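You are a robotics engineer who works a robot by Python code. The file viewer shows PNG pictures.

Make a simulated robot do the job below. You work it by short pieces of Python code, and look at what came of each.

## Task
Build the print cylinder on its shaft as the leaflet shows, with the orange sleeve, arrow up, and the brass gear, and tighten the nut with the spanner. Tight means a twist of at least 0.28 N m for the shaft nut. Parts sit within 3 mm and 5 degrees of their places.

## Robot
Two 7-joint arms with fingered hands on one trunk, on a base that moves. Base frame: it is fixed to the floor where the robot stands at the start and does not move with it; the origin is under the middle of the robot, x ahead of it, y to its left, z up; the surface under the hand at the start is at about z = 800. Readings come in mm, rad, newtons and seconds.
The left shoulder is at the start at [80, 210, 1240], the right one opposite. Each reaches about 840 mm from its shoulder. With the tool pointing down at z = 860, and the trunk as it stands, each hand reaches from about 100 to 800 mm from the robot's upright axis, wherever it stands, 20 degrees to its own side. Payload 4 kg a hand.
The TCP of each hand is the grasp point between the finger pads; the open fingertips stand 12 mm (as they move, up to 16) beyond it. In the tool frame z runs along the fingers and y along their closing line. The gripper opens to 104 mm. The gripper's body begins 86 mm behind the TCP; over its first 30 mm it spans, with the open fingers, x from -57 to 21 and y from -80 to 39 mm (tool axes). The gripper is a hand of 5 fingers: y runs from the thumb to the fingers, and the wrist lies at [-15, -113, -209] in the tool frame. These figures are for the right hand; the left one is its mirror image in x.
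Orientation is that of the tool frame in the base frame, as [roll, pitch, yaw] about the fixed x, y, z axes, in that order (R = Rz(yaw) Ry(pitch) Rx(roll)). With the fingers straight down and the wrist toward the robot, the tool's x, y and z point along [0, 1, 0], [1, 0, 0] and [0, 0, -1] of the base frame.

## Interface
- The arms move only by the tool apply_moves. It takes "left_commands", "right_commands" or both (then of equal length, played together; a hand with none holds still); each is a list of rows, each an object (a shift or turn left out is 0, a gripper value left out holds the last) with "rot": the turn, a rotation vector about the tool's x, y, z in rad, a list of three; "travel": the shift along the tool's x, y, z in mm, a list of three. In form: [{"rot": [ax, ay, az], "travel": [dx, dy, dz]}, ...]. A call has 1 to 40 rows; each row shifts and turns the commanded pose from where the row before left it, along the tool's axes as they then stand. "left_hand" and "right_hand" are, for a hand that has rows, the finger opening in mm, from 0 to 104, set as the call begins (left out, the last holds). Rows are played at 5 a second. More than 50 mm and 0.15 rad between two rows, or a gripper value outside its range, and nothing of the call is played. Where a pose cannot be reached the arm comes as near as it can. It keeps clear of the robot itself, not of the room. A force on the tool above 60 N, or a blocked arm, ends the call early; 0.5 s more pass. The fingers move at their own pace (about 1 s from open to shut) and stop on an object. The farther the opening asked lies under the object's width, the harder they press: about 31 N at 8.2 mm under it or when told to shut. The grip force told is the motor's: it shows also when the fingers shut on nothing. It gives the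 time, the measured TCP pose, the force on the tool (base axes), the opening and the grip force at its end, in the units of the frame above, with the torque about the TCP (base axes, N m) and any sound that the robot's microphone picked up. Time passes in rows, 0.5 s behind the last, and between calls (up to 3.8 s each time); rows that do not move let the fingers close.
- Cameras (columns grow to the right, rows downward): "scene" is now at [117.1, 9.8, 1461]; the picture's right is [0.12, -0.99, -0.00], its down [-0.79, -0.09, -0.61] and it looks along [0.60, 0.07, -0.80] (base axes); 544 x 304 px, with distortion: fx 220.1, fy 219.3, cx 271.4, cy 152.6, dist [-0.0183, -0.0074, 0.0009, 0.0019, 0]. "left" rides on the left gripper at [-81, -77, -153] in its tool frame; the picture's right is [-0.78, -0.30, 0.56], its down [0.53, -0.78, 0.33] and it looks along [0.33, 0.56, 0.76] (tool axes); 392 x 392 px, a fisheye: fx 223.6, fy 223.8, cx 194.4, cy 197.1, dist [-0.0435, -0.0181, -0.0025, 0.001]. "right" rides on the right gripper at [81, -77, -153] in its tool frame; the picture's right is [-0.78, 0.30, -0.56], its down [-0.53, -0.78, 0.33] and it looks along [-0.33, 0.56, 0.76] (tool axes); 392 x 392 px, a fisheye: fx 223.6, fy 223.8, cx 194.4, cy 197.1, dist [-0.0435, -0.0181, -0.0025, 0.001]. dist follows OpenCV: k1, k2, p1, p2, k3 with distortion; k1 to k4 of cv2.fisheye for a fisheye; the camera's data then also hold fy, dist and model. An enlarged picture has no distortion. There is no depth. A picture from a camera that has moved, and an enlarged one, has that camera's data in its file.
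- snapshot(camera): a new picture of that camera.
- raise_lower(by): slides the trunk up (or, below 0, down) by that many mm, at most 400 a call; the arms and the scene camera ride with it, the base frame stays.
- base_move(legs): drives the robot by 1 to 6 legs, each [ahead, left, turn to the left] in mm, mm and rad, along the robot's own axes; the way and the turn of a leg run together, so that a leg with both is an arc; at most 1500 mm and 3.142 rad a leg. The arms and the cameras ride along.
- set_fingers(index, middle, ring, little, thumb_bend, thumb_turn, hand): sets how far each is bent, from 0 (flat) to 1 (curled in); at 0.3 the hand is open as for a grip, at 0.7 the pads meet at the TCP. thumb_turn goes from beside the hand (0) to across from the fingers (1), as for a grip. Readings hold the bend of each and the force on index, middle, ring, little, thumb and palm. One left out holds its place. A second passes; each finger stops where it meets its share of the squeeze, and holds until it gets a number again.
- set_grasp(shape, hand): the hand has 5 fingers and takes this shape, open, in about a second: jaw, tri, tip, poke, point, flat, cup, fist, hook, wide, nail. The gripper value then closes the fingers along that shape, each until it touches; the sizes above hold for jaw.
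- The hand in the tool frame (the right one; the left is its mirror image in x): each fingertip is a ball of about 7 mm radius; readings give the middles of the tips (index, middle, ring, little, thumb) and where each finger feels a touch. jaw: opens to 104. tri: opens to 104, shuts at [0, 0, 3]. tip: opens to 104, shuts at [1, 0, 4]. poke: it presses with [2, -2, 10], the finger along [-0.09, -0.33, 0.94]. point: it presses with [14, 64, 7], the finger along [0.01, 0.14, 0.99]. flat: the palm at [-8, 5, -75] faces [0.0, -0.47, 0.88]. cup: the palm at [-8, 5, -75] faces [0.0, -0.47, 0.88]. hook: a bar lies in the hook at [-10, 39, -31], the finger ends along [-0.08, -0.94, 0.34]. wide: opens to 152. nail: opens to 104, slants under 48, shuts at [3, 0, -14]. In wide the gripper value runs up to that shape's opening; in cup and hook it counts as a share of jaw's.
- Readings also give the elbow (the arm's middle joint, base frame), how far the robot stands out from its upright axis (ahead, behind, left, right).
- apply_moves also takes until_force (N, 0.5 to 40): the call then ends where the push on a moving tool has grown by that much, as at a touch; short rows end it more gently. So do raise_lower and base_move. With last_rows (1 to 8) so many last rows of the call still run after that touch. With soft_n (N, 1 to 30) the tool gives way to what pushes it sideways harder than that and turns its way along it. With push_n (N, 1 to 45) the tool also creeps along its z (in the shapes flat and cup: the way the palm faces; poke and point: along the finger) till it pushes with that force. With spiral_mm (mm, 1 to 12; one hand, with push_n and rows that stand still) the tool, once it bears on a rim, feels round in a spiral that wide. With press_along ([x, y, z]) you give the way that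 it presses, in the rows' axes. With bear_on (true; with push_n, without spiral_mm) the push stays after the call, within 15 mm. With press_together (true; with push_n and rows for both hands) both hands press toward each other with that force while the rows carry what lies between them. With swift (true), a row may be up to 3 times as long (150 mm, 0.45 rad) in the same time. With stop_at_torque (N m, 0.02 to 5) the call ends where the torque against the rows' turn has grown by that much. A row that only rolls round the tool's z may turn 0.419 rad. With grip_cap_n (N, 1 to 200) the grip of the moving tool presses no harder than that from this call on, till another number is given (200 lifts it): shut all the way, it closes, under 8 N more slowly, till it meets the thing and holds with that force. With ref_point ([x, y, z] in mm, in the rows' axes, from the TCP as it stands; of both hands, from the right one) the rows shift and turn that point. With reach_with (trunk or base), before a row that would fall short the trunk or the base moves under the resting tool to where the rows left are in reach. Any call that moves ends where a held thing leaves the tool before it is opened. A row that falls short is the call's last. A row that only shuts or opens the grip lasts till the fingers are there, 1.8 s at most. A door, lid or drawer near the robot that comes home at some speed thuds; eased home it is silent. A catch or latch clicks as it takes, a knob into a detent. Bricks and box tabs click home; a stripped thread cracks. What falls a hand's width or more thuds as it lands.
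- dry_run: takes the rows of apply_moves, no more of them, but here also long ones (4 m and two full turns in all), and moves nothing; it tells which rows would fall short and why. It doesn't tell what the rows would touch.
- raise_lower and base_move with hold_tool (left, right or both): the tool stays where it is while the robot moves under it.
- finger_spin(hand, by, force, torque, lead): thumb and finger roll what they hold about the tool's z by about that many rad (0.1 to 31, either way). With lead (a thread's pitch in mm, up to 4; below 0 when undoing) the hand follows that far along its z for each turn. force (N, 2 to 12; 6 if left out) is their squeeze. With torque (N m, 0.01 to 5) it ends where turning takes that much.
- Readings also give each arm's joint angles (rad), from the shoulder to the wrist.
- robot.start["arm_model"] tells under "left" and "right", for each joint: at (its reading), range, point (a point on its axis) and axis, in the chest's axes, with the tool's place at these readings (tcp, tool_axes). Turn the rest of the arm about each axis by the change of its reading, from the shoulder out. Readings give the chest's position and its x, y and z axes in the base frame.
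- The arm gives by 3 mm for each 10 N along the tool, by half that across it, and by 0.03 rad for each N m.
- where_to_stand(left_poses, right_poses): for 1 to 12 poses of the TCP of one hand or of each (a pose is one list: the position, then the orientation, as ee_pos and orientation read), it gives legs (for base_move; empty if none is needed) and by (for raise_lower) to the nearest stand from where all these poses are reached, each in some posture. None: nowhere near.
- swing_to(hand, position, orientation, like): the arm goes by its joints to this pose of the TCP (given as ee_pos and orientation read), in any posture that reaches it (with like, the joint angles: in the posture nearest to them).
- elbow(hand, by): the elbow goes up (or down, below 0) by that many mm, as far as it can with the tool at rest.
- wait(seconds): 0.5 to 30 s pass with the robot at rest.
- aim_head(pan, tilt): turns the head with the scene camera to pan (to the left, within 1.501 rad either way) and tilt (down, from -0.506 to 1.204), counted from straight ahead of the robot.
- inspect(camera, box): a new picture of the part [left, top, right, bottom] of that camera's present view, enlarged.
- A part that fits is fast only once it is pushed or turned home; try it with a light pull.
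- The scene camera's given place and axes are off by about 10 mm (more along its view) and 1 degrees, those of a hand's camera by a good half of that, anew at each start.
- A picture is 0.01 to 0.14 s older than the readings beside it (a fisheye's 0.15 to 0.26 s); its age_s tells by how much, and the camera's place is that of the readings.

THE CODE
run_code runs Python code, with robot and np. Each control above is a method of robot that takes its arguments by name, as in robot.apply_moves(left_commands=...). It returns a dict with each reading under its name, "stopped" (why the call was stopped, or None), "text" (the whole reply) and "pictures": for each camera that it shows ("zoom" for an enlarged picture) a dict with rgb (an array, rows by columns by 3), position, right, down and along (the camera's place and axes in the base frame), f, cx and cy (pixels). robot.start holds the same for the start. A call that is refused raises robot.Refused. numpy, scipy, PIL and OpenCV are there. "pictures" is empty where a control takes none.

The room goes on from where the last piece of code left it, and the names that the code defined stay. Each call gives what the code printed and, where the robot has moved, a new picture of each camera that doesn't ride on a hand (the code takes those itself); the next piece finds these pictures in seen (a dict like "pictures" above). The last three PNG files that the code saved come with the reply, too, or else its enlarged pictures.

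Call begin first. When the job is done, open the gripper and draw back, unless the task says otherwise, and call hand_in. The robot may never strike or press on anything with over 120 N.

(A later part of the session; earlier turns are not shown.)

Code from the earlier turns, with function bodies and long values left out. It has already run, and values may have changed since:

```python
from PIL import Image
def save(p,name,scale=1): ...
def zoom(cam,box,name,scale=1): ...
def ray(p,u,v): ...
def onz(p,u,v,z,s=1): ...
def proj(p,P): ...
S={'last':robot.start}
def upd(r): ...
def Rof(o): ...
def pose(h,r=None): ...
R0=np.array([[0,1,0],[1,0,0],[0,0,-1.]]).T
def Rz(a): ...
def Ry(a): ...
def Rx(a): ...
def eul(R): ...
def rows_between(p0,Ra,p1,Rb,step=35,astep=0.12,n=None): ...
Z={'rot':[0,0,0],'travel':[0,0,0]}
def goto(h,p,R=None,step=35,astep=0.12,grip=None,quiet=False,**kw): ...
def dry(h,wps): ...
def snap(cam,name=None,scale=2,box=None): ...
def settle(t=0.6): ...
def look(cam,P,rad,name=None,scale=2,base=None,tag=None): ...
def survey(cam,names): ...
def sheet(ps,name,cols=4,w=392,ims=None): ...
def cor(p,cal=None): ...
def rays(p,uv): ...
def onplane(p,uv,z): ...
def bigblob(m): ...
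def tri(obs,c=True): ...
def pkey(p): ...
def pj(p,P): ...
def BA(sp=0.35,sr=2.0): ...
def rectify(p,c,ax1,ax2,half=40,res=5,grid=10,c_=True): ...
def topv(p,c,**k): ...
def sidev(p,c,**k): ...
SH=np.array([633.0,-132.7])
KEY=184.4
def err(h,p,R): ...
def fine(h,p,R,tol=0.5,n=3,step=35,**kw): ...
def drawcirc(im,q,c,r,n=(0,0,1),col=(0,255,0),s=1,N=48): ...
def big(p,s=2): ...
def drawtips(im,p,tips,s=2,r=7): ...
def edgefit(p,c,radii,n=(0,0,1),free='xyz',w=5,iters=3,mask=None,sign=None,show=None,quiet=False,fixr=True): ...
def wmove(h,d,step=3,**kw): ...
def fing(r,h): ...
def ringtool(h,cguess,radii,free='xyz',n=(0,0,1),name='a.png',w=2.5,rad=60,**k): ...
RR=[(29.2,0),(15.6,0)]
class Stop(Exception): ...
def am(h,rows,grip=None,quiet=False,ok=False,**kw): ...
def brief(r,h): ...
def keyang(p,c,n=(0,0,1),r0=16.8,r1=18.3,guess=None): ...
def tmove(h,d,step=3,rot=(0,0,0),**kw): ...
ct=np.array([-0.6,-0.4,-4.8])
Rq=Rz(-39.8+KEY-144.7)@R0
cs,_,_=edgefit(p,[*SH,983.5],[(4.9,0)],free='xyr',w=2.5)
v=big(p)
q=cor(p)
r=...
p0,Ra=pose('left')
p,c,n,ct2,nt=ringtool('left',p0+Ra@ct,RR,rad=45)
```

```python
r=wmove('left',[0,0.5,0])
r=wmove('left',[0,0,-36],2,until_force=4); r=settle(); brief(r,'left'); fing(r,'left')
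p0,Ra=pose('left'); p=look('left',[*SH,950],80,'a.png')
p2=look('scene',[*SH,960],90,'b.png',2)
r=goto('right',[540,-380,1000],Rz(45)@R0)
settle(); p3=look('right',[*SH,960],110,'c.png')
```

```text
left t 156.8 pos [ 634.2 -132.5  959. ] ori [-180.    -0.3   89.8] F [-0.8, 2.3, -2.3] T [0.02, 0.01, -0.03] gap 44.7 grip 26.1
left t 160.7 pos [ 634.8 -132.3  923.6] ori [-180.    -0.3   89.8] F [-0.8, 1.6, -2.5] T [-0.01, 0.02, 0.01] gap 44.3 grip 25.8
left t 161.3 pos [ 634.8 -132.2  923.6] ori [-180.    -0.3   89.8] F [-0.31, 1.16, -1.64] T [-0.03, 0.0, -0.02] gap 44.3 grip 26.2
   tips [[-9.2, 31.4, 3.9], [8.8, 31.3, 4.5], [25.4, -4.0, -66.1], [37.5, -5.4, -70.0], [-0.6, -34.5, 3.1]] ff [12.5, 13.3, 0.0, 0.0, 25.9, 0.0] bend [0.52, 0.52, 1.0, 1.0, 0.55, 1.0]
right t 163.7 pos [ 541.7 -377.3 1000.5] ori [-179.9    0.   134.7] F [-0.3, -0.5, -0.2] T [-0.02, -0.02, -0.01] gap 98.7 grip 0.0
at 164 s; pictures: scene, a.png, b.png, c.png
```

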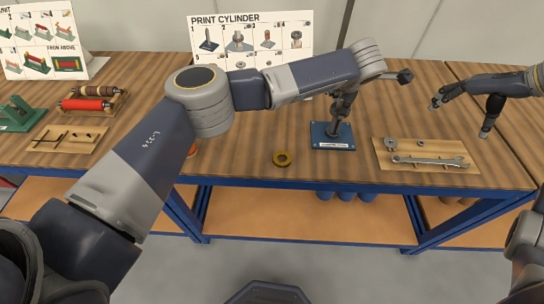

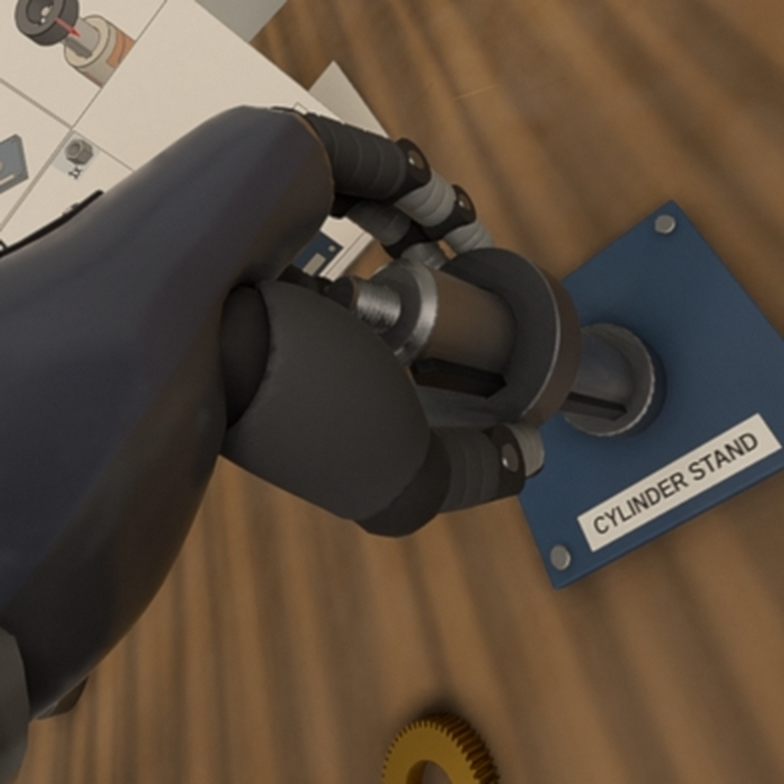

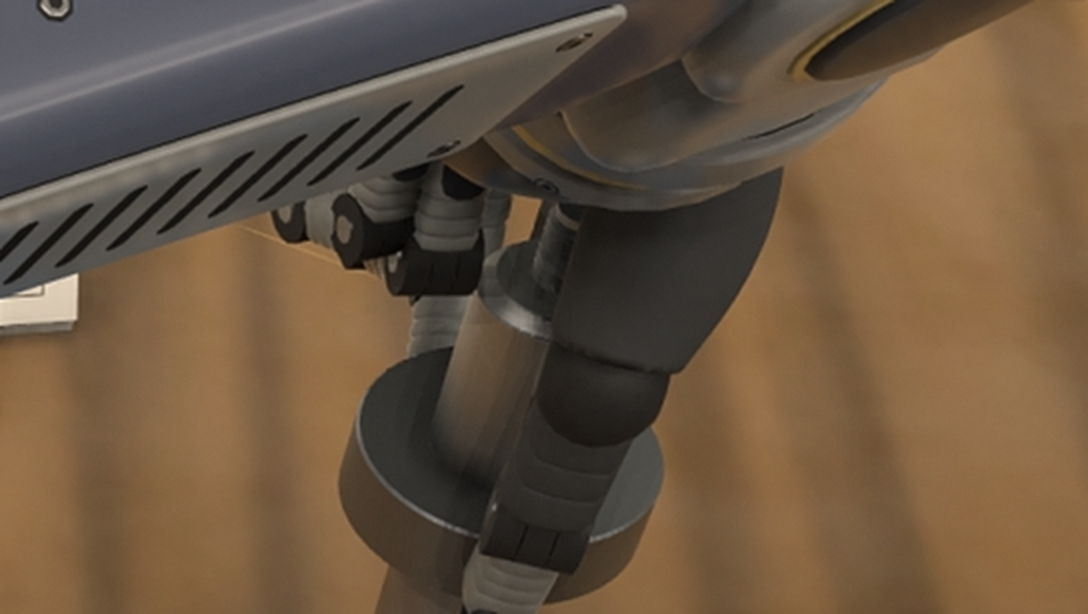

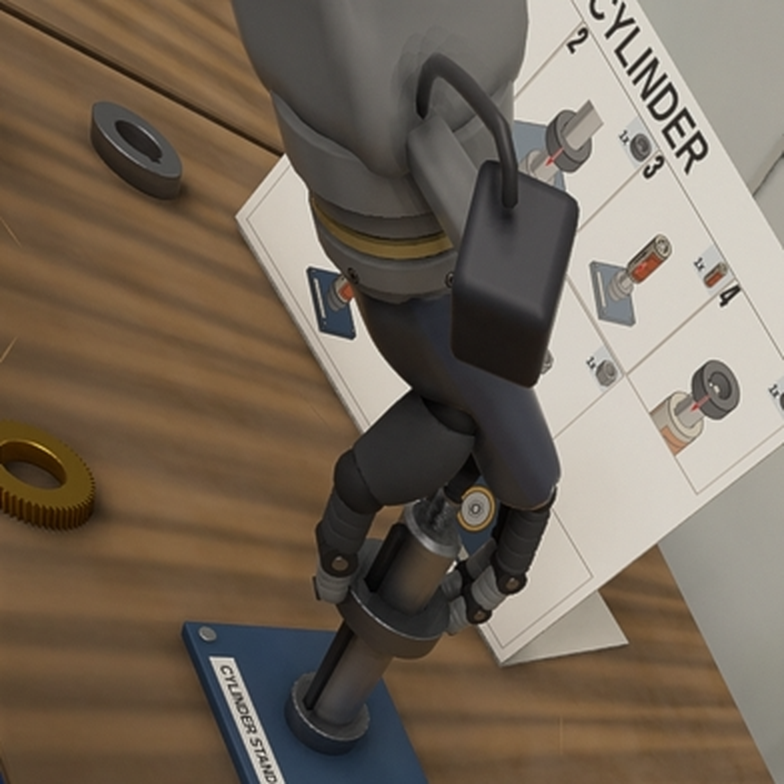

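```python
r=wmove('left',[0,0,-6],1.5,until_force=2.5); fing(r,'left')
r=upd(robot.set_fingers(hand='left',index=0.7,thumb_bend=0.7,middle=0.42)); brief(r,'left'); fing(r,'left'); print(r.get('left_touch'))
r=settle(); brief(r,'left'); fing(r,'left')
p3=look('right',[*SH,930],70,'c.png')
```

```text
left t 165.9 pos [ 634.  -131.4  916.5] ori [-180.    -0.3   89.8] F [0.7, 2.3, -3.0] T [-0.02, -0.01, -0.04] gap 44.5 grip 26.3
   >> stopped in row 4 (left hand): the force on the tool changed by as much as was asked; the commanded pose now lies on the row's line, as far along as the tool got
   tips [[-9.2, 31.4, 3.9], [8.8, 31.0, 4.0], [25.4, -4.0, -66.1], [37.5, -5.4, -70.0], [-0.6, -34.9, 2.9]] ff [13.6, 13.4, 0.0, 0.1, 25.3, 0.0] bend [0.52, 0.52, 1.0, 1.0, 0.55, 1.0]
left t 166.8 pos [ 632.2 -133.6  918.2] ori [-179.9    0.1   90.2] F [-1.93, 1.12, -1.75] T [0.0, 0.0, -0.05] gap 53.1 grip 7.7
   tips [[-5.8, 35.2, 5.7], [8.5, 44.4, 4.1], [25.4, -4.0, -66.1], [37.5, -5.4, -70.0], [0.1, -33.1, 6.3]] ff [6.3, 0.0, 0.0, 0.0, 9.4, 0.0] bend [0.47, 0.41, 1.0, 1.0, 0.35, 1.0]
[[-5.5, 30.4, 6.5], None, None, None, [1.3, -28.1, 5.5]]
left t 167.4 pos [ 632.1 -133.6  918.4] ori [-179.8    0.1   90.1] F [-3.77, 0.03, -0.47] T [-0.02, 0.06, -0.05] gap 53.1 grip 8.0
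   tips [[-5.8, 35.2, 5.7], [8.5, 44.4, 4.1], [25.4, -4.0, -66.1], [37.5, -5.4, -70.0], [0.1, -33.1, 6.3]] ff [6.2, 0.1, 0.0, 0.0, 9.6, 0.0] bend [0.47, 0.41, 1.0, 1.0, 0.35, 1.0]
at 167 s; pictures: scene, c.png
```

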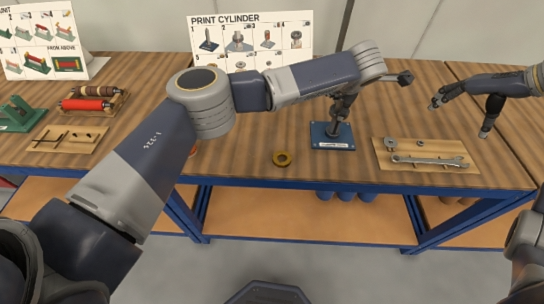

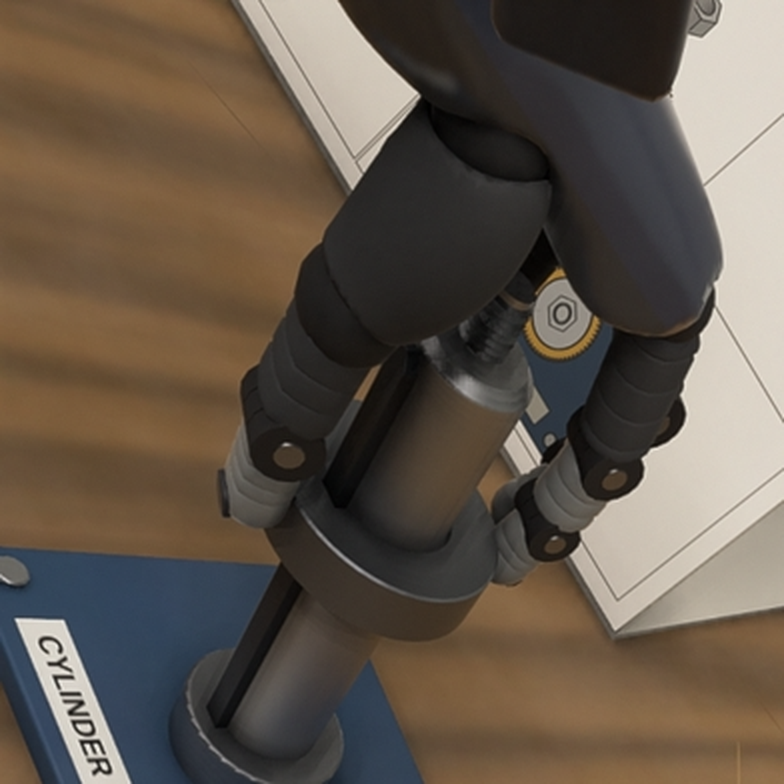

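```python
def ringz(cam='right',z=None,name='c.png',rad=70):
    p=look(cam,[*SH,z],rad); q=cor(p); v=big(p)
    drawcirc(v,q,[*SH,z],29.3,s=2); drawcirc(v,q,[*SH,z-16],29.3,s=2,col=(0,255,255)); drawcirc(v,q,[*SH,831.5],24,s=2,col=(255,0,0)); drawcirc(v,q,[*SH,964.5],15,s=2,col=(255,0,0)); Image.fromarray(v).save(name); return p
ringz(z=920,name='a.png')
ax=np.array([-0.086,0.996,0]); 
for i in range(3):
    r=am('left',[{'rot':[float(x) for x in -ax*np.radians(1.5)],'travel':[0,0,0]}]*4,ref_point=[-2.85,1,6],quiet=True)
    r=settle(0.5); brief(r,'left'); fing(r,'left'); print(r.get('left_touch'))
    if r['left_finger forces'][0]<3 or np.linalg.norm(r['left_mean force'])>9: break
ringz(z=920)
```

```text
left t 169.0 pos [ 632.3 -133.2  918.4] ori [-179.1    5.9   90.2] F [-3.74, 0.04, -2.2] T [0.01, 0.02, -0.08] gap 52.7 grip 8.0
   tips [[-5.8, 35.2, 5.7], [8.5, 44.4, 4.1], [25.4, -4.0, -66.1], [37.5, -5.4, -70.0], [0.1, -33.1, 6.3]] ff [6.0, 0.0, 0.0, 0.0, 9.9, 0.0] bend [0.47, 0.41, 1.0, 1.0, 0.35, 1.0]
[[-5.1, 30.1, 5.9], None, None, None, [1.1, -28.3, 4.5]]
left t 170.6 pos [ 631.9 -132.2  919. ] ori [-179.1   11.6   89.8] F [-3.91, -0.65, -2.15] T [0.03, 0.03, -0.06] gap 52.7 grip 7.8
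   tips [[-5.8, 35.2, 5.7], [8.5, 44.4, 4.1], [25.4, -4.0, -66.1], [37.5, -5.4, -70.0], [0.1, -33.1, 6.3]] ff [6.1, 0.1, 0.0, 0.0, 9.6, 0.0] bend [0.47, 0.41, 1.0, 1.0, 0.35, 1.0]
[[-5.3, 30.1, 5.9], None, None, None, [1.0, -27.6, 4.6]]
left t 172.1 pos [ 630.9 -132.4  918.3] ori [-178.1   17.7   90.3] F [-4.01, -0.03, -0.46] T [0.05, 0.02, -0.08] gap 52.7 grip 8.1
   tips [[-5.8, 35.2, 5.7], [8.5, 44.4, 4.1], [25.4, -4.0, -66.1], [37.5, -5.4, -70.0], [0.1, -33.1, 6.3]] ff [6.0, 0.0, 0.0, 0.0, 10.2, 0.0] bend [0.47, 0.41, 1.0, 1.0, 0.35, 1.0]
[[-5.1, 30.0, 5.3], None, None, None, [1.0, -28.0, 4.1]]
at 172 s; pictures: scene, a.png, c.png
```

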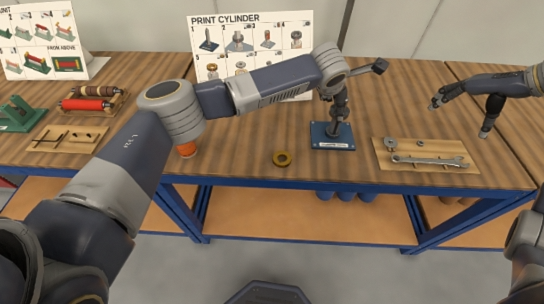

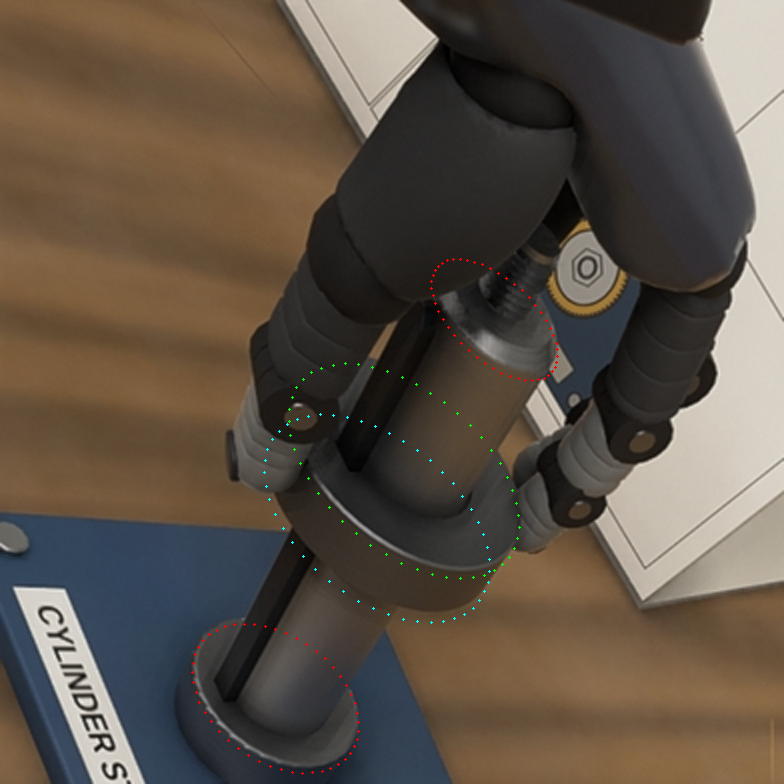

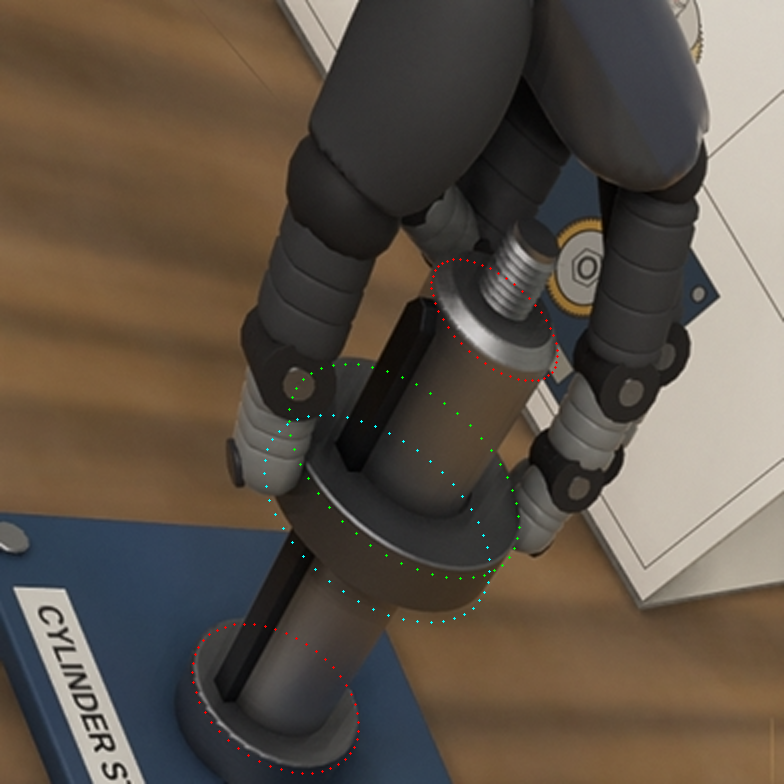

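```python
r=am('left',[{'rot':[float(x) for x in -ax*np.radians(1.5)],'travel':[0,0,0]}]*14,ref_point=[-2.85,1,6],quiet=True)
r=settle(0.5); brief(r,'left'); fing(r,'left'); print(r.get('left_touch'))
ringz(z=922,name='a.png')
p0,Ra=pose('left'); dry('left',[(p0-[0,0,80],Ra)])
r=wmove('left',[0,0,-36],2,until_force=4); r=settle(); brief(r,'left'); fing(r,'left')
ringz(z=886,rad=100)
p2=look('scene',[*SH,930],110,'b.png',2)
```

```text
left t 175.7 pos [ 632.8 -130.8  917. ] ori [-176.    38.3   91.4] F [-3.35, -1.71, -0.77] T [0.02, 0.04, -0.04] gap 52.4 grip 8.0
   tips [[-5.8, 35.2, 5.7], [8.5, 44.4, 4.1], [25.4, -4.0, -66.1], [37.5, -5.4, -70.0], [0.1, -33.1, 6.3]] ff [6.7, 0.1, 0.0, 0.0, 9.7, 0.1] bend [0.47, 0.41, 1.0, 1.0, 0.35, 1.0]
[[-5.7, 29.6, 5.8], None, None, None, [-0.3, -27.2, 3.7]]
every row is in reach
left fingertips at the last pose, as now bent (base frame): [[669.0, -139.0, 832.0], [678.0, -127.0, 824.0], [634.0, -69.0, 871.0], [632.0, -57.0, 867.0], [601.0, -132.0, 832.0]]
left t 179.7 pos [ 632.4 -130.6  880.3] ori [-176.    38.3   91.4] F [-4.2, -0.8, 0.6] T [-0.01, 0.03, -0.04] gap 52.6 grip 7.7
left t 180.3 pos [ 632.4 -130.6  880.3] ori [-176.    38.3   91.4] F [-3.94, -0.6, -0.2] T [-0.02, 0.03, -0.08] gap 52.6 grip 8.4
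   tips [[-5.8, 34.1, 6.4], [8.5, 44.4, 4.1], [25.4, -4.0, -66.1], [37.5, -5.4, -70.0], [0.1, -33.1, 6.3]] ff [6.2, 0.0, 0.0, 0.0, 9.8, 0.0] bend [0.47, 0.41, 1.0, 1.0, 0.35, 1.0]
at 180 s; pictures: scene, a.png, c.png, b.png
```

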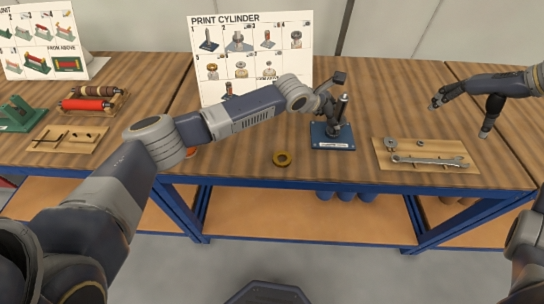

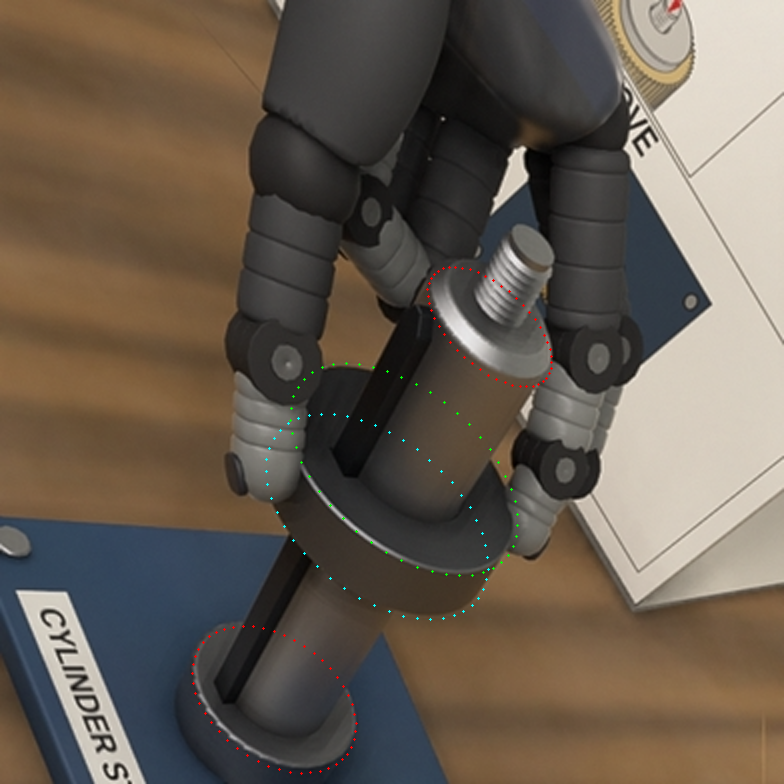

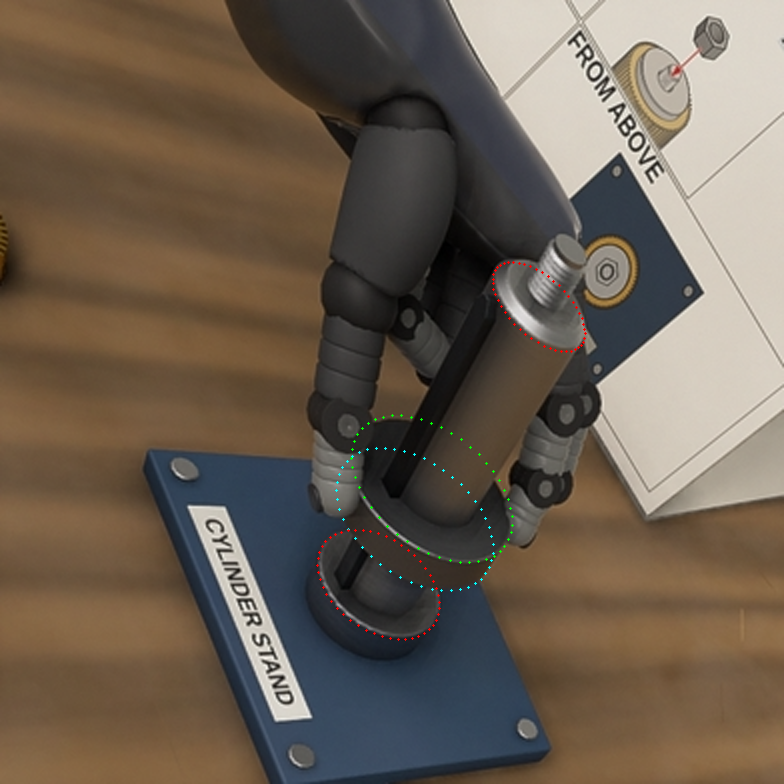

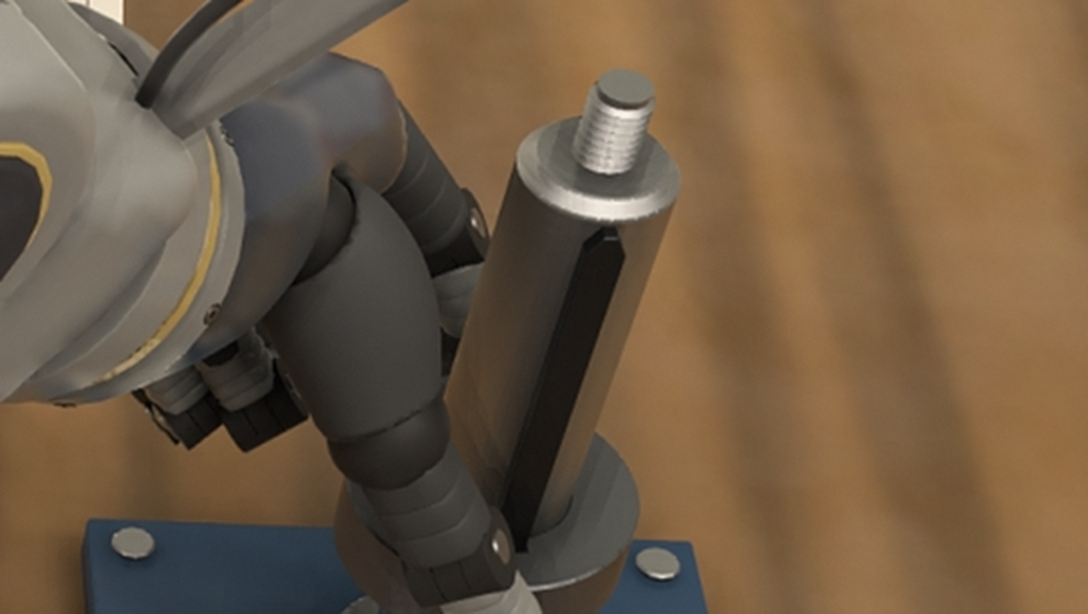

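```python
print(S['last']['left_elbow'])
r=wmove('left',[0,0,-33],2,until_force=4); 
if not r['stopped']: r=wmove('left',[0,0,-9],1,until_force=4)
r=settle(); brief(r,'left'); fing(r,'left'); print(r['left_elbow'])
ringz(z=847.5,rad=70)
```

```text
[356.0, 263.7, 1031.0]
left t 184.1 pos [ 631.6 -130.7  848.1] ori [-176.    38.3   91.4] F [-2.9, -1.6, 0.3] T [0.0, 0.03, -0.03] gap 52.2 grip 8.0
left t 186.1 pos [ 632.  -131.3  844.7] ori [-176.1   38.4   91.3] F [-2.6, 0.3, 0.4] T [0.01, -0.01, -0.01] gap 52.2 grip 8.4
   >> stopped in row 7 (left hand): the force on the tool changed by as much as was asked; the commanded pose now lies on the row's line, as far along as the tool got
left t 186.7 pos [ 632.1 -131.4  844.8] ori [-176.2   38.3   91.2] F [-4.16, -0.78, -0.38] T [0.03, -0.01, -0.02] gap 52.2 grip 7.8
   tips [[-6.2, 33.8, 6.3], [8.5, 44.4, 4.1], [25.4, -4.0, -66.1], [37.5, -5.4, -70.0], [0.5, -32.8, 5.6]] ff [6.2, 0.0, 0.0, 0.1, 10.6, 0.0] bend [0.47, 0.41, 1.0, 1.0, 0.35, 1.0]
[350.0, 256.7, 1011.5]
at 187 s; pictures: scene, c.png
```

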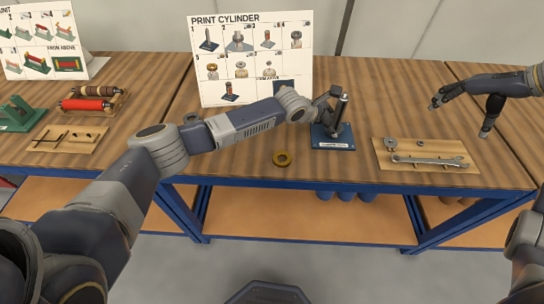

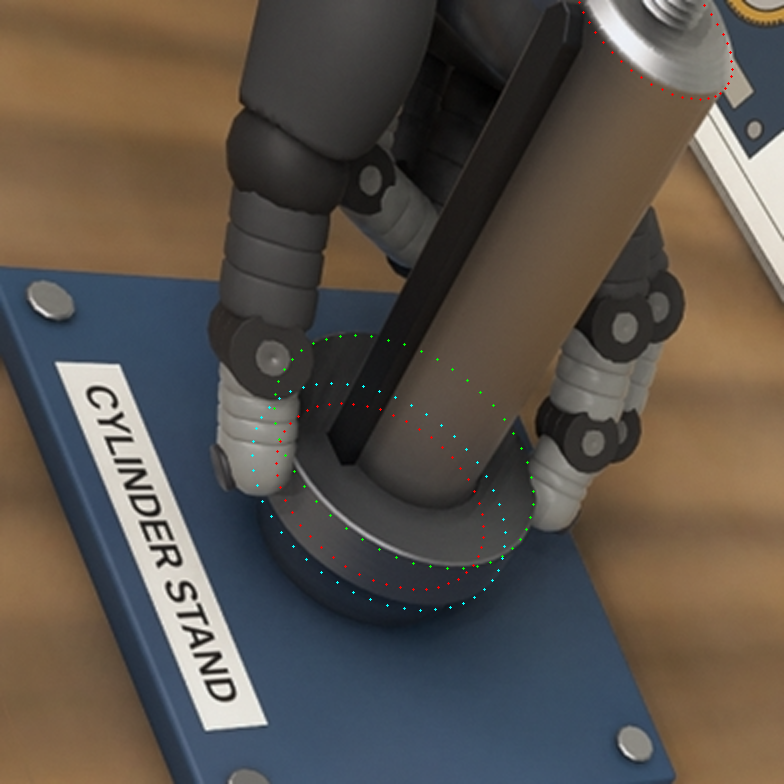

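```python
r=am('left',[Z]*4,grip=82); fing(r,'left')
r=wmove('left',[0,60,50],8,until_force=5)
r=wmove('left',[-20,60,90],20)
settle()
p=ringz('right',z=847.5,rad=60,name='a.png')
r=goto('left',[540,200,1030],Rz(20)@R0)
r=goto('left',[500,340,1000],Rz(70)@R0); print(r['left_joint angles'],r['left_elbow'])
settle(); p=look('left',[508,321,897],55,'b.png')
SR=[(27.5,0),(15.6,0)]
c,n,rr=edgefit(p,[508.5,321.5,897],SR,free='xyr',w=4,show='b.png')
```

```text
left t 188.1 pos [ 634.5 -129.4  843.4] ori [-176.    38.6   91.5] F [-1.06, -0.07, 0.01] T [0.01, -0.04, 0.01] gap 81.2 grip 0.1
   tips [[-8.8, 48.2, 3.2], [9.4, 47.7, 4.2], [24.7, -7.1, -54.7], [36.0, -8.2, -62.6], [-0.2, -49.2, 2.9]] ff [0.1, 0.1, 0.1, 0.0, 0.0, 0.0] bend [0.38, 0.39, 0.95, 0.96, 0.4, 0.98]
left t 192.4 pos [634.4 -70.4 892.7] ori [-176.    38.6   91.5] F [0.1, -1.1, 0.3] T [-0.01, 0.0, 0.03] gap 81.3 grip 0.1
left t 194.2 pos [613.7 -10.9 984.5] ori [-176.1   38.3   91.3] F [-0.1, 0.4, 0.1] T [-0.04, 0.02, -0.04] gap 81.3 grip 0.0
left t 196.7 pos [ 541.   200.7 1030.4] ori [-179.9   -0.2  110.1] F [-0.9, -0.3, 0.3] T [0.03, 0.01, 0.01] gap 81.3 grip 0.1
left t 198.9 pos [499.  338.9 999.3] ori [-179.8    0.3  159.8] F [0.0, -0.3, 0.4] T [0.0, -0.01, -0.01] gap 81.3 grip 0.0
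[0.937, 1.738, -1.463, 1.679, 1.133, -1.876, 1.857] [238.6, 457.2, 1186.1]
fit c [508.15 320.9  897.  ] n [0. 0.] r [26.93 14.99] inliers 149 / 171
at 200 s; pictures: scene, a.png, b.png
```

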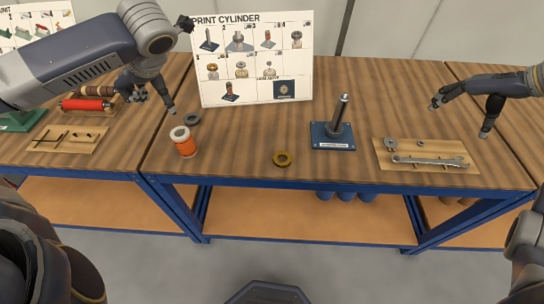

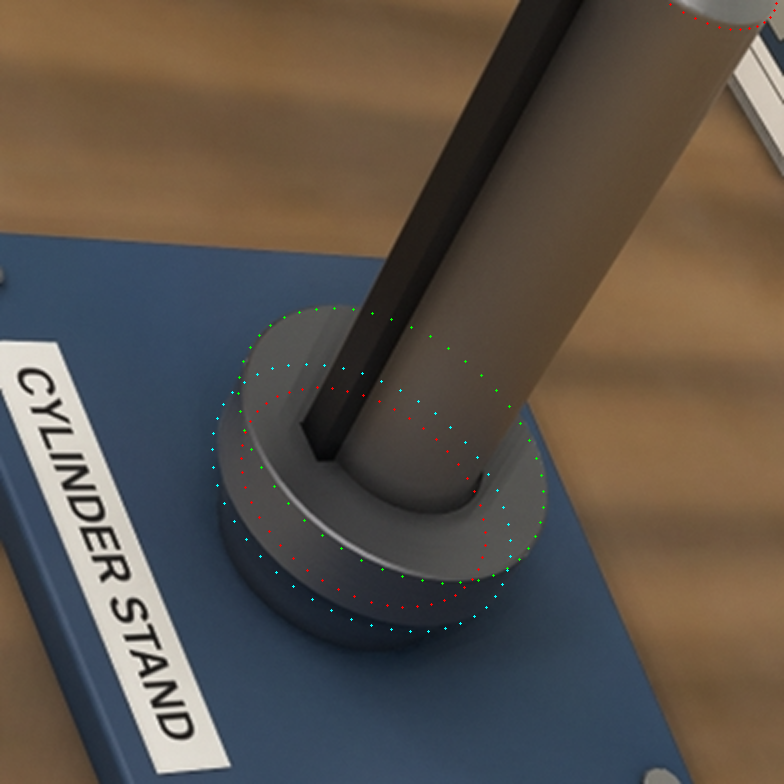

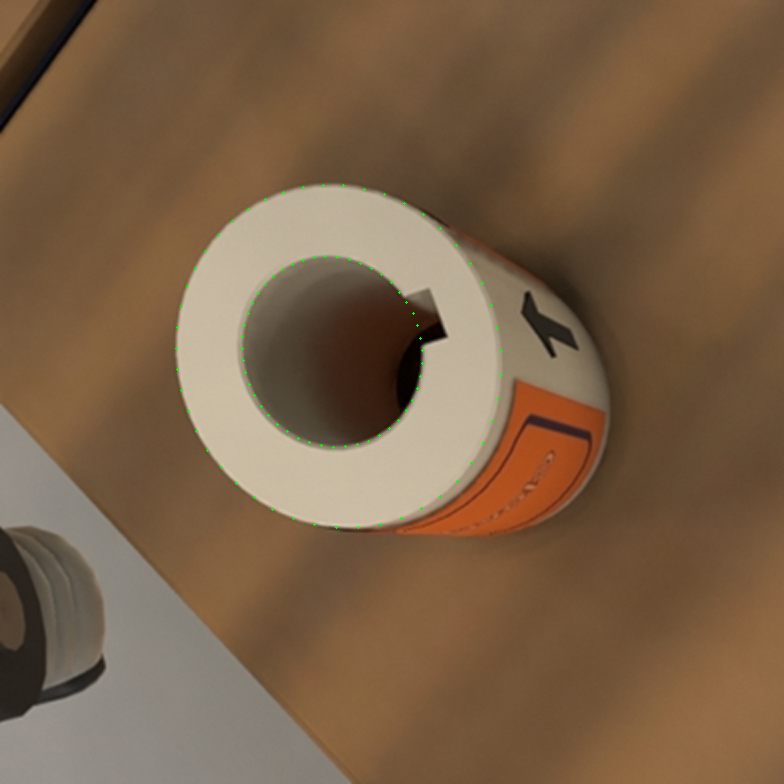

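```python
c,n,rr=edgefit(p,[508.5,321.5,890],[(27.7,0),(15.45,0)],free='xyz',w=2); ka=keyang(p,c)
SL=c[:2]
for y0 in (95,110,125):
    y1=y0-148
    print(y0)
    dry('left',[([*SL,950],Rz(y0)@R0),([*SL,877],Rz(y0)@R0),([*SL,920],Rz(y0)@R0),([560,200,920],Rz(y0-50)@R0),([590,100,920],Rz(y0-100)@R0),([610,20,920],Rz(y1)@R0),([610,20,1075],Rz(y1)@R0),([*SH,1075],Rz(y1)@R0),([*SH,922],Rz(y1)@R0)])
```

```text
fit c [506.97 323.12 889.69] n [0. 0.] r [27.7  15.45] inliers 145 / 171
  keyway at 332.5 width deg 27 score 68.9
95
every row is in reach
left fingertips at the last pose, as now bent (base frame): [[656.0, -176.0, 916.0], [670.0, -165.0, 916.0], [650.0, -111.0, 975.0], [658.0, -104.0, 982.0], [604.0, -93.0, 917.0]]
110
every row is in reach
left fingertips at the last pose, as now bent (base frame): [[666.0, -169.0, 916.0], [677.0, -154.0, 916.0], [644.0, -108.0, 975.0], [650.0, -99.0, 982.0], [595.0, -102.0, 917.0]]
125
every row is in reach
left fingertips at the last pose, as now bent (base frame): [[675.0, -159.0, 916.0], [682.0, -142.0, 916.0], [637.0, -106.0, 975.0], [641.0, -96.0, 982.0], [589.0, -113.0, 917.0]]
at 200 s; pictures: scene
```

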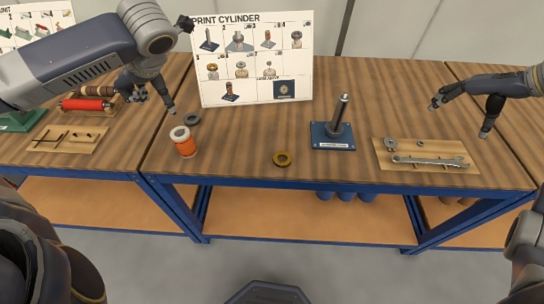

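```python
SR=[(27.7,0),(15.45,0)]
Rp=Rz(110)@R0
r=goto('left',[*SL,960],Rp,grip=78); print(r['left_joint angles'],r['left_elbow'])
r=fine('left',[*SL,912],Rp,n=1,step=15)
p,c,n,ct,nt=ringtool('left',[*SL,890],SR,w=3); ka=keyang(p,c)
p2=look('scene',[*SL,890],130,'b.png',2)
```

```text
left t 201.2 pos [507.4 322.9 959.3] ori [ 179.7   -0.2 -159.9] F [-0.7, 0.1, 0.4] T [0.0, -0.02, 0.01] gap 80.2 grip 0.0
[0.642, 1.82, -1.785, 1.311, 1.491, -1.967, 2.487] [298.1, 399.1, 1215.3]
left t 203.6 pos [506.1 324.3 910.5] ori [ 179.9    0.1 -159.9] F [0.1, 0.4, -0.2] T [0.0, -0.01, 0.02] gap 80.2 grip 0.0
   err [ 0.87 -1.18  1.5 ] [-0.13  0.08 -0.14] tries 0
fit c [506.   322.12 889.58] n [0. 0.] r [27.7  15.45] inliers 129 / 165
  in tool: top centre [ 0.85 -1.96 20.92] normal [-0.  0. -1.] tcp [506.1 324.2 910.5]
  keyway at 332.5 width deg 27 score 61.5
at 204 s; pictures: scene, a.png, b.png
```

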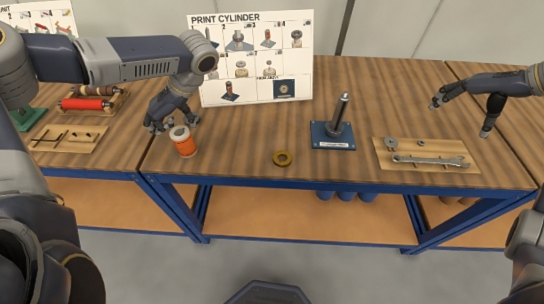

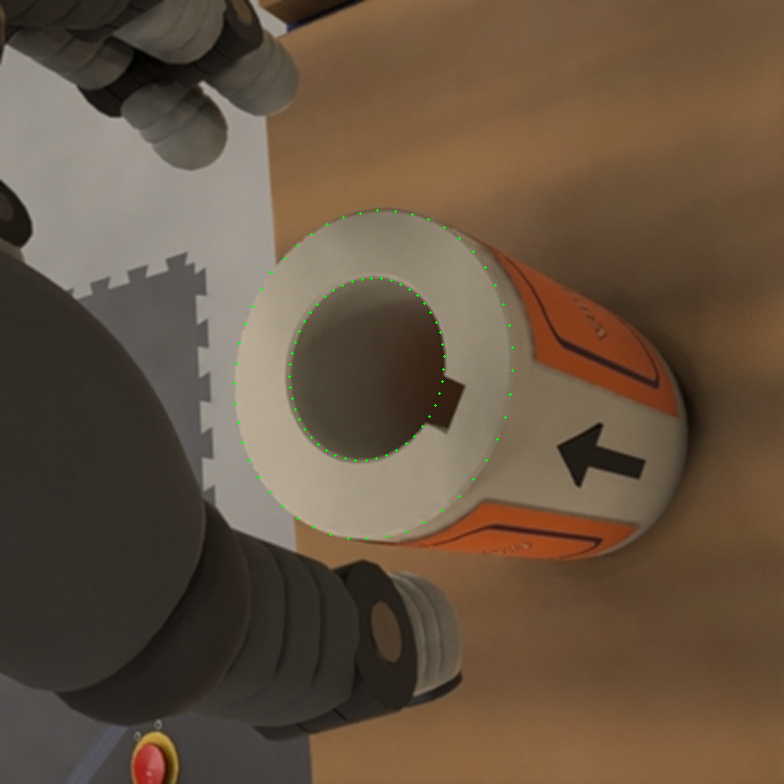

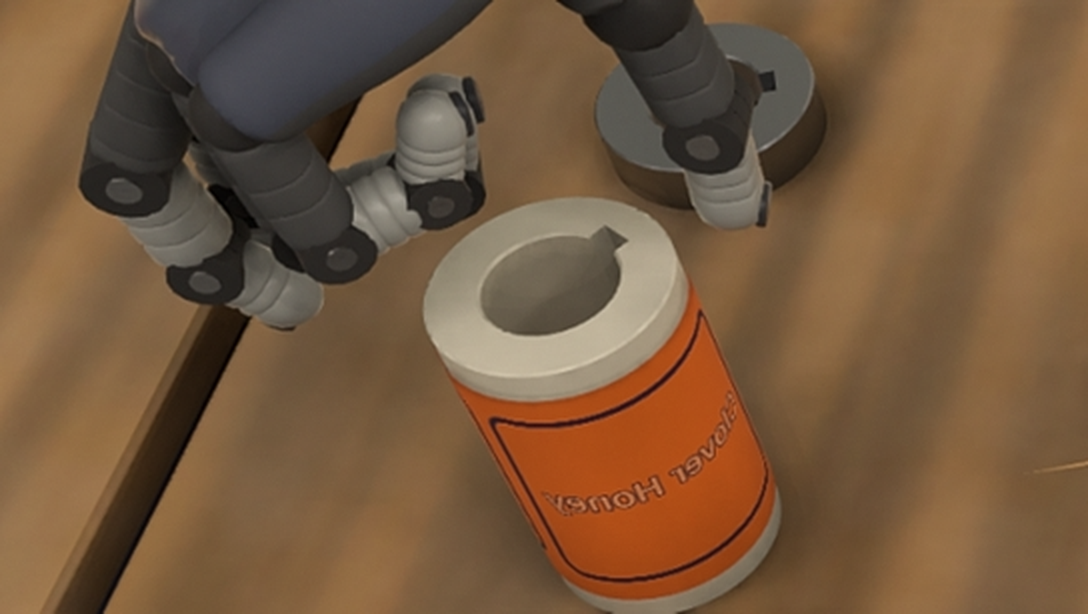

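```python
r=tmove('left',[0.8,-1.4,0]); r=tmove('left',[0,0,33.5],4,until_force=4)
r=am('left',[Z]*3,grip=63)
r=am('left',[Z]*8,grip=0,grip_cap_n=26); fing(r,'left'); print(r.get('left_touch'))
p,c,n,ct,nt=ringtool('left',c,SR); ka=keyang(p,c)
r=tmove('left',[0,0,-6],3); 
for i in range(2):
    r=am('left',[{'rot':[0,0,0],'travel':[0,0,s*12]} for s in (-1,1)]*4,quiet=True); r=settle(1.5); brief(r,'left'); fing(r,'left'); print(r.get('left_touch'))
    p0,Ra=pose('left'); p,c,n,ct,nt=ringtool('left',p0+Ra@ct,SR)
ka=keyang(p,c)
p2=look('scene',[*SL,860],100,'b.png',2)
```

```text
left t 204.5 pos [506.1 322.5 911.2] ori [ 179.9    0.1 -159.9] F [-0.3, -1.1, -0.5] T [0.01, 0.02, -0.03] gap 80.2 grip 0.0
left t 206.8 pos [505.4 322.9 878.3] ori [ 179.9    0.1 -159.9] F [-0.7, 0.0, -1.4] T [-0.05, -0.01, 0.03] gap 80.2 grip 0.0
left t 208.4 pos [505.5 322.9 878.5] ori [ 179.9    0.1 -159.9] F [0.08, 0.09, 0.0] T [0.04, 0.0, 0.0] gap 64.4 grip 0.1
left t 211.0 pos [505.4 322.9 878.4] ori [ 179.9    0.1 -159.9] F [0.07, 0.18, -0.16] T [0.02, 0.01, 0.03] gap 40.1 grip 26.5
   tips [[-9.2, 27.8, 4.9], [9.1, 25.8, 5.1], [24.8, -6.1, -64.5], [36.6, -6.2, -69.6], [0.2, -35.5, 3.5]] ff [13.2, 12.9, 0.0, 0.0, 26.0, 0.1] bend [0.55, 0.55, 1.0, 1.0, 0.53, 1.0]
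[[-7.7, 23.7, 3.8], [8.6, 21.5, 4.0], None, None, [-0.1, -31.6, 3.0]]
fit c [507.14 319.89 891.76] n [0. 0.] r [27.7  15.45] inliers 100 / 122
  in tool: top centre [ -0.53  -3.37 -13.36] normal [-0.  0. -1.] tcp [505.5 322.9 878.4]
  keyway at 332.5 width deg 26 score 40.0
left t 212.4 pos [505.7 324.  882.2] ori [ 179.9    0.1 -160. ] F [0.1, 0.9, -2.0] T [0.02, -0.04, 0.02] gap 40.0 grip 26.1
left t 216.0 pos [506.5 323.  884.1] ori [ 179.8    0.1 -159.7] F [0.12, -0.25, -1.94] T [-0.01, 0.0, 0.0] gap 40.0 grip 25.8
   tips [[-9.2, 27.8, 4.9], [9.1, 25.8, 5.1], [25.2, -5.0, -65.1], [37.3, -4.5, -70.9], [0.2, -35.5, 3.5]] ff [13.0, 12.7, 0.1, 0.0, 25.8, 0.1] bend [0.55, 0.55, 1.0, 1.0, 0.53, 1.0]
[[-7.4, 22.7, 3.5], [7.1, 22.0, 4.1], None, None, [0.2, -31.0, 1.9]]
fit c [508.87 318.62 896.88] n [0. 0.] r [27.7  15.45] inliers 97 / 128
  in tool: top centre [ -0.73  -4.88 -12.79] normal [-0.  0. -1.] tcp [506.5 323.  884.1]
left t 219.9 pos [506.5 322.6 884.9] ori [ 179.8    0.1 -159.7] F [0.0, 0.06, -2.0] T [-0.01, -0.02, 0.04] gap 40.0 grip 25.8
   tips [[-9.2, 27.8, 4.9], [9.1, 25.8, 5.1], [25.2, -5.0, -65.1], [37.3, -4.5, -70.9], [0.2, -35.5, 3.5]] ff [13.0, 12.7, 0.0, 0.1, 25.9, 0.1] bend [0.55, 0.55, 1.0, 1.0, 0.53, 1.0]
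[[-8.8, 23.1, 3.2], [8.1, 21.7, 4.0], None, None, [-0.1, -30.6, 3.4]]
fit c [509.25 317.56 898.59] n [0. 0.] r [27.7  15.45] inliers 94 / 131
  in tool: top centre [ -0.85  -5.63 -13.71] normal [-0.  0. -1.] tcp [506.5 322.6 884.9]
  keyway at 332.5 width deg 26 score 38.4
at 220 s; pictures: scene, a.png, b.png
```

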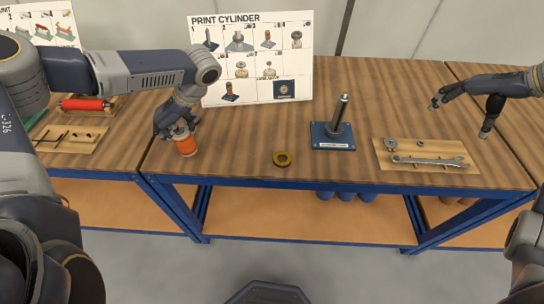

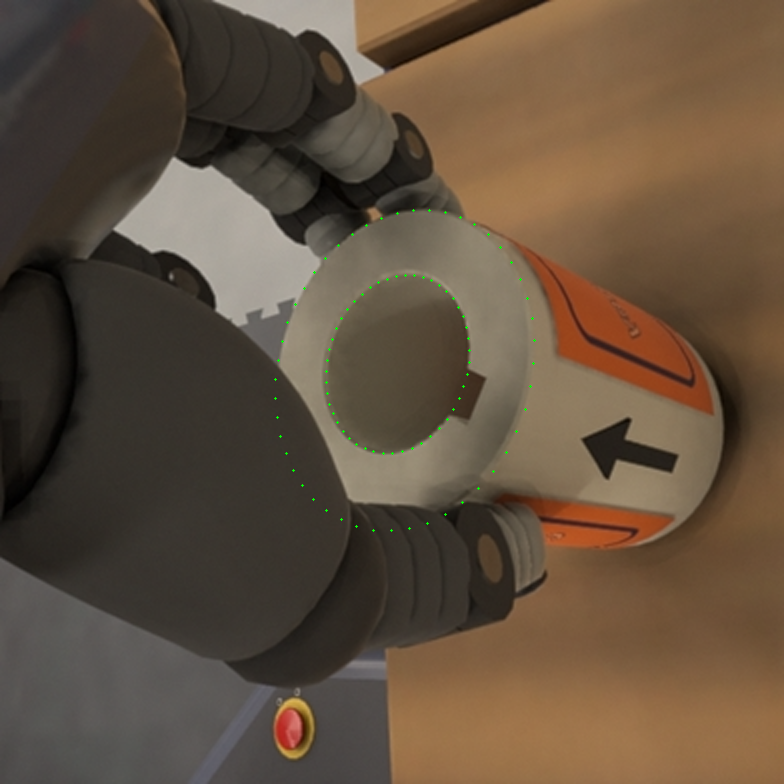

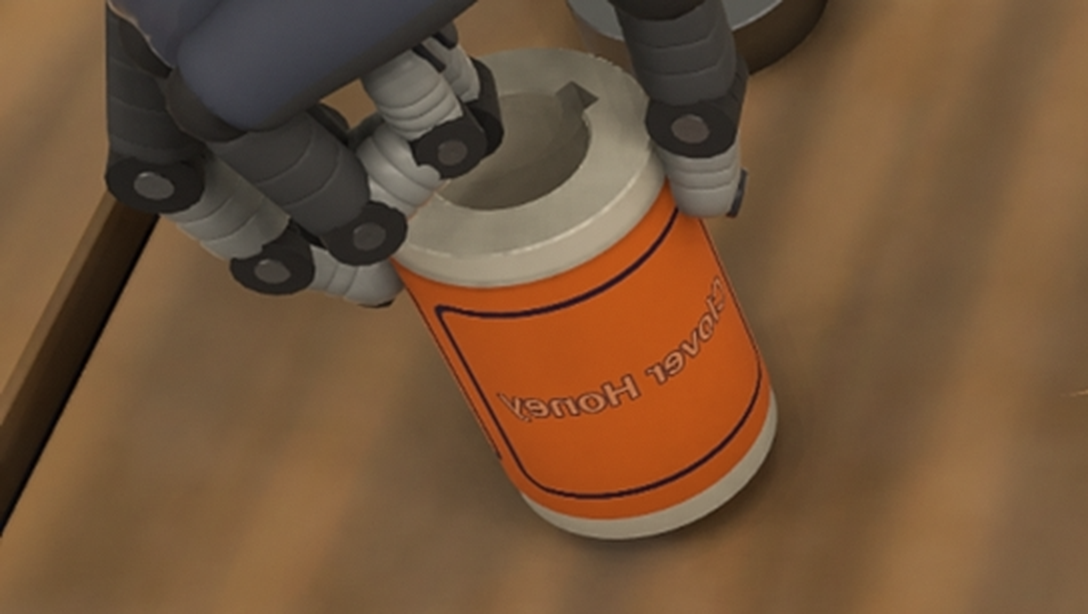

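```python
ct=np.array([-0.7,-4.6,-13.3])
Rr=Rz(70)@R0@Rx(-25); camw=np.array([600,-440,1060]); Pr=camw-Rr@np.array([81,-77,-153]); print(Pr)
dry('right',[(Pr,Rr)])
y0=110.2; y1=y0+(KEY-332.5); Rq=Rz(y1)@R0
r=goto('left',[*SL,912],Rz(y0)@R0,step=8)
r=goto('left',[540,190,912],Rz(y0-60)@R0,step=14,astep=0.08)
r=goto('left',[610,30,912],Rq,step=14,astep=0.08); fing(r,'left')
r=goto('left',[610,20,1078],Rq,step=10); fing(r,'left')
r=goto('left',np.r_[SH,1090]-Rq@ct,Rq,step=12)
r=fine('left',np.r_[SH,1079]-Rq@ct,Rq,step=5,n=1); fing(r,'left')
p0,Ra=pose('left'); p,c,n,ct2,nt=ringtool('left',p0+Ra@ct,SR,rad=75); ka=keyang(p,c)
p2=look('scene',[*SH,1010],120,'b.png',2)
```

```text
[ 722.1  -341.37  953.88]
right hand would fall short: row 1 (row 1: joint 4 at its end (1 is at the shoulder); short by 62.0 mm and 0.192 rad; no clear posture reaches the last pose from here; it does with the base 200.0 mm ahead and 0.0 to the left; with reach_with the robot looks for a place from which the rows are in reach)
right fingertips at the last pose, as now bent (base frame): [[735.0, -290.0, 975.0], [752.0, -294.0, 975.0], [767.0, -302.0, 978.0], [778.0, -316.0, 995.0], [704.0, -393.0, 926.0]]
left t 221.7 pos [505.1 323.3 911.4] ori [ 179.9    0.1 -159.7] F [-1.2, 0.2, -3.0] T [0.0, 0.0, -0.02] gap 40.0 grip 25.2
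left t 225.1 pos [541.5 190.  913.2] ori [-179.6    0.2  140. ] F [0.4, -0.3, -1.5] T [-0.02, 0.02, 0.0] gap 40.0 grip 26.3
left t 229.5 pos [610.1  28.  909.4] ori [180.   -0.2  52.4] F [-0.2, 0.1, -1.6] T [0.0, -0.03, -0.01] gap 39.7 grip 25.9
   tips [[-8.1, 25.7, 4.6], [8.6, 26.5, 4.3], [25.7, -3.2, -65.1], [37.3, -4.5, -70.9], [0.2, -35.5, 3.5]] ff [13.6, 14.3, 0.0, 0.0, 26.7, 0.0] bend [0.55, 0.56, 1.0, 1.0, 0.53, 1.0]
left t 233.3 pos [ 609.1   20.9 1079.1] ori [-179.9   -0.3   51.9] F [0.8, 0.5, -2.3] T [0.04, 0.01, -0.01] gap 39.2 grip 25.9
   tips [[-8.1, 25.7, 4.6], [8.6, 26.5, 4.3], [25.7, -3.2, -65.1], [37.3, -4.5, -70.9], [0.2, -35.5, 3.5]] ff [13.6, 14.3, 0.0, 0.0, 26.6, 0.0] bend [0.55, 0.56, 1.0, 1.0, 0.53, 1.0]
left t 236.7 pos [ 638.7 -135.6 1078.6] ori [179.9   0.2  51.9] F [0.2, -1.2, -2.9] T [-0.02, -0.01, 0.0] gap 39.2 grip 25.7
left t 239.5 pos [ 635.6 -135.3 1066.5] ori [-179.7   -0.1   52. ] F [-0.4, 1.2, -2.7] T [0.02, 0.03, 0.0] gap 39.5 grip 26.2
   err [ 1.46  0.33 -0.8 ] [-0.29 -0.18  0.13] tries 0
   tips [[-9.0, 26.5, 3.9], [9.4, 26.0, 4.1], [25.7, -3.2, -65.1], [37.3, -4.5, -70.9], [-0.9, -36.7, 3.0]] ff [13.4, 12.4, 0.1, 0.1, 25.6, 0.0] bend [0.55, 0.56, 1.0, 1.0, 0.53, 1.0]
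fit c [ 634.68 -132.77 1078.29] n [0. 0.] r [27.7  15.45] inliers 123 / 150
  in tool: top centre [  1.08  -2.33 -11.97] normal [ 0.   -0.01 -1.  ] tcp [ 635.8 -135.  1066.3]
  keyway at 183.0 width deg 26 score 67.2
at 240 s; pictures: scene, a.png, b.png
```

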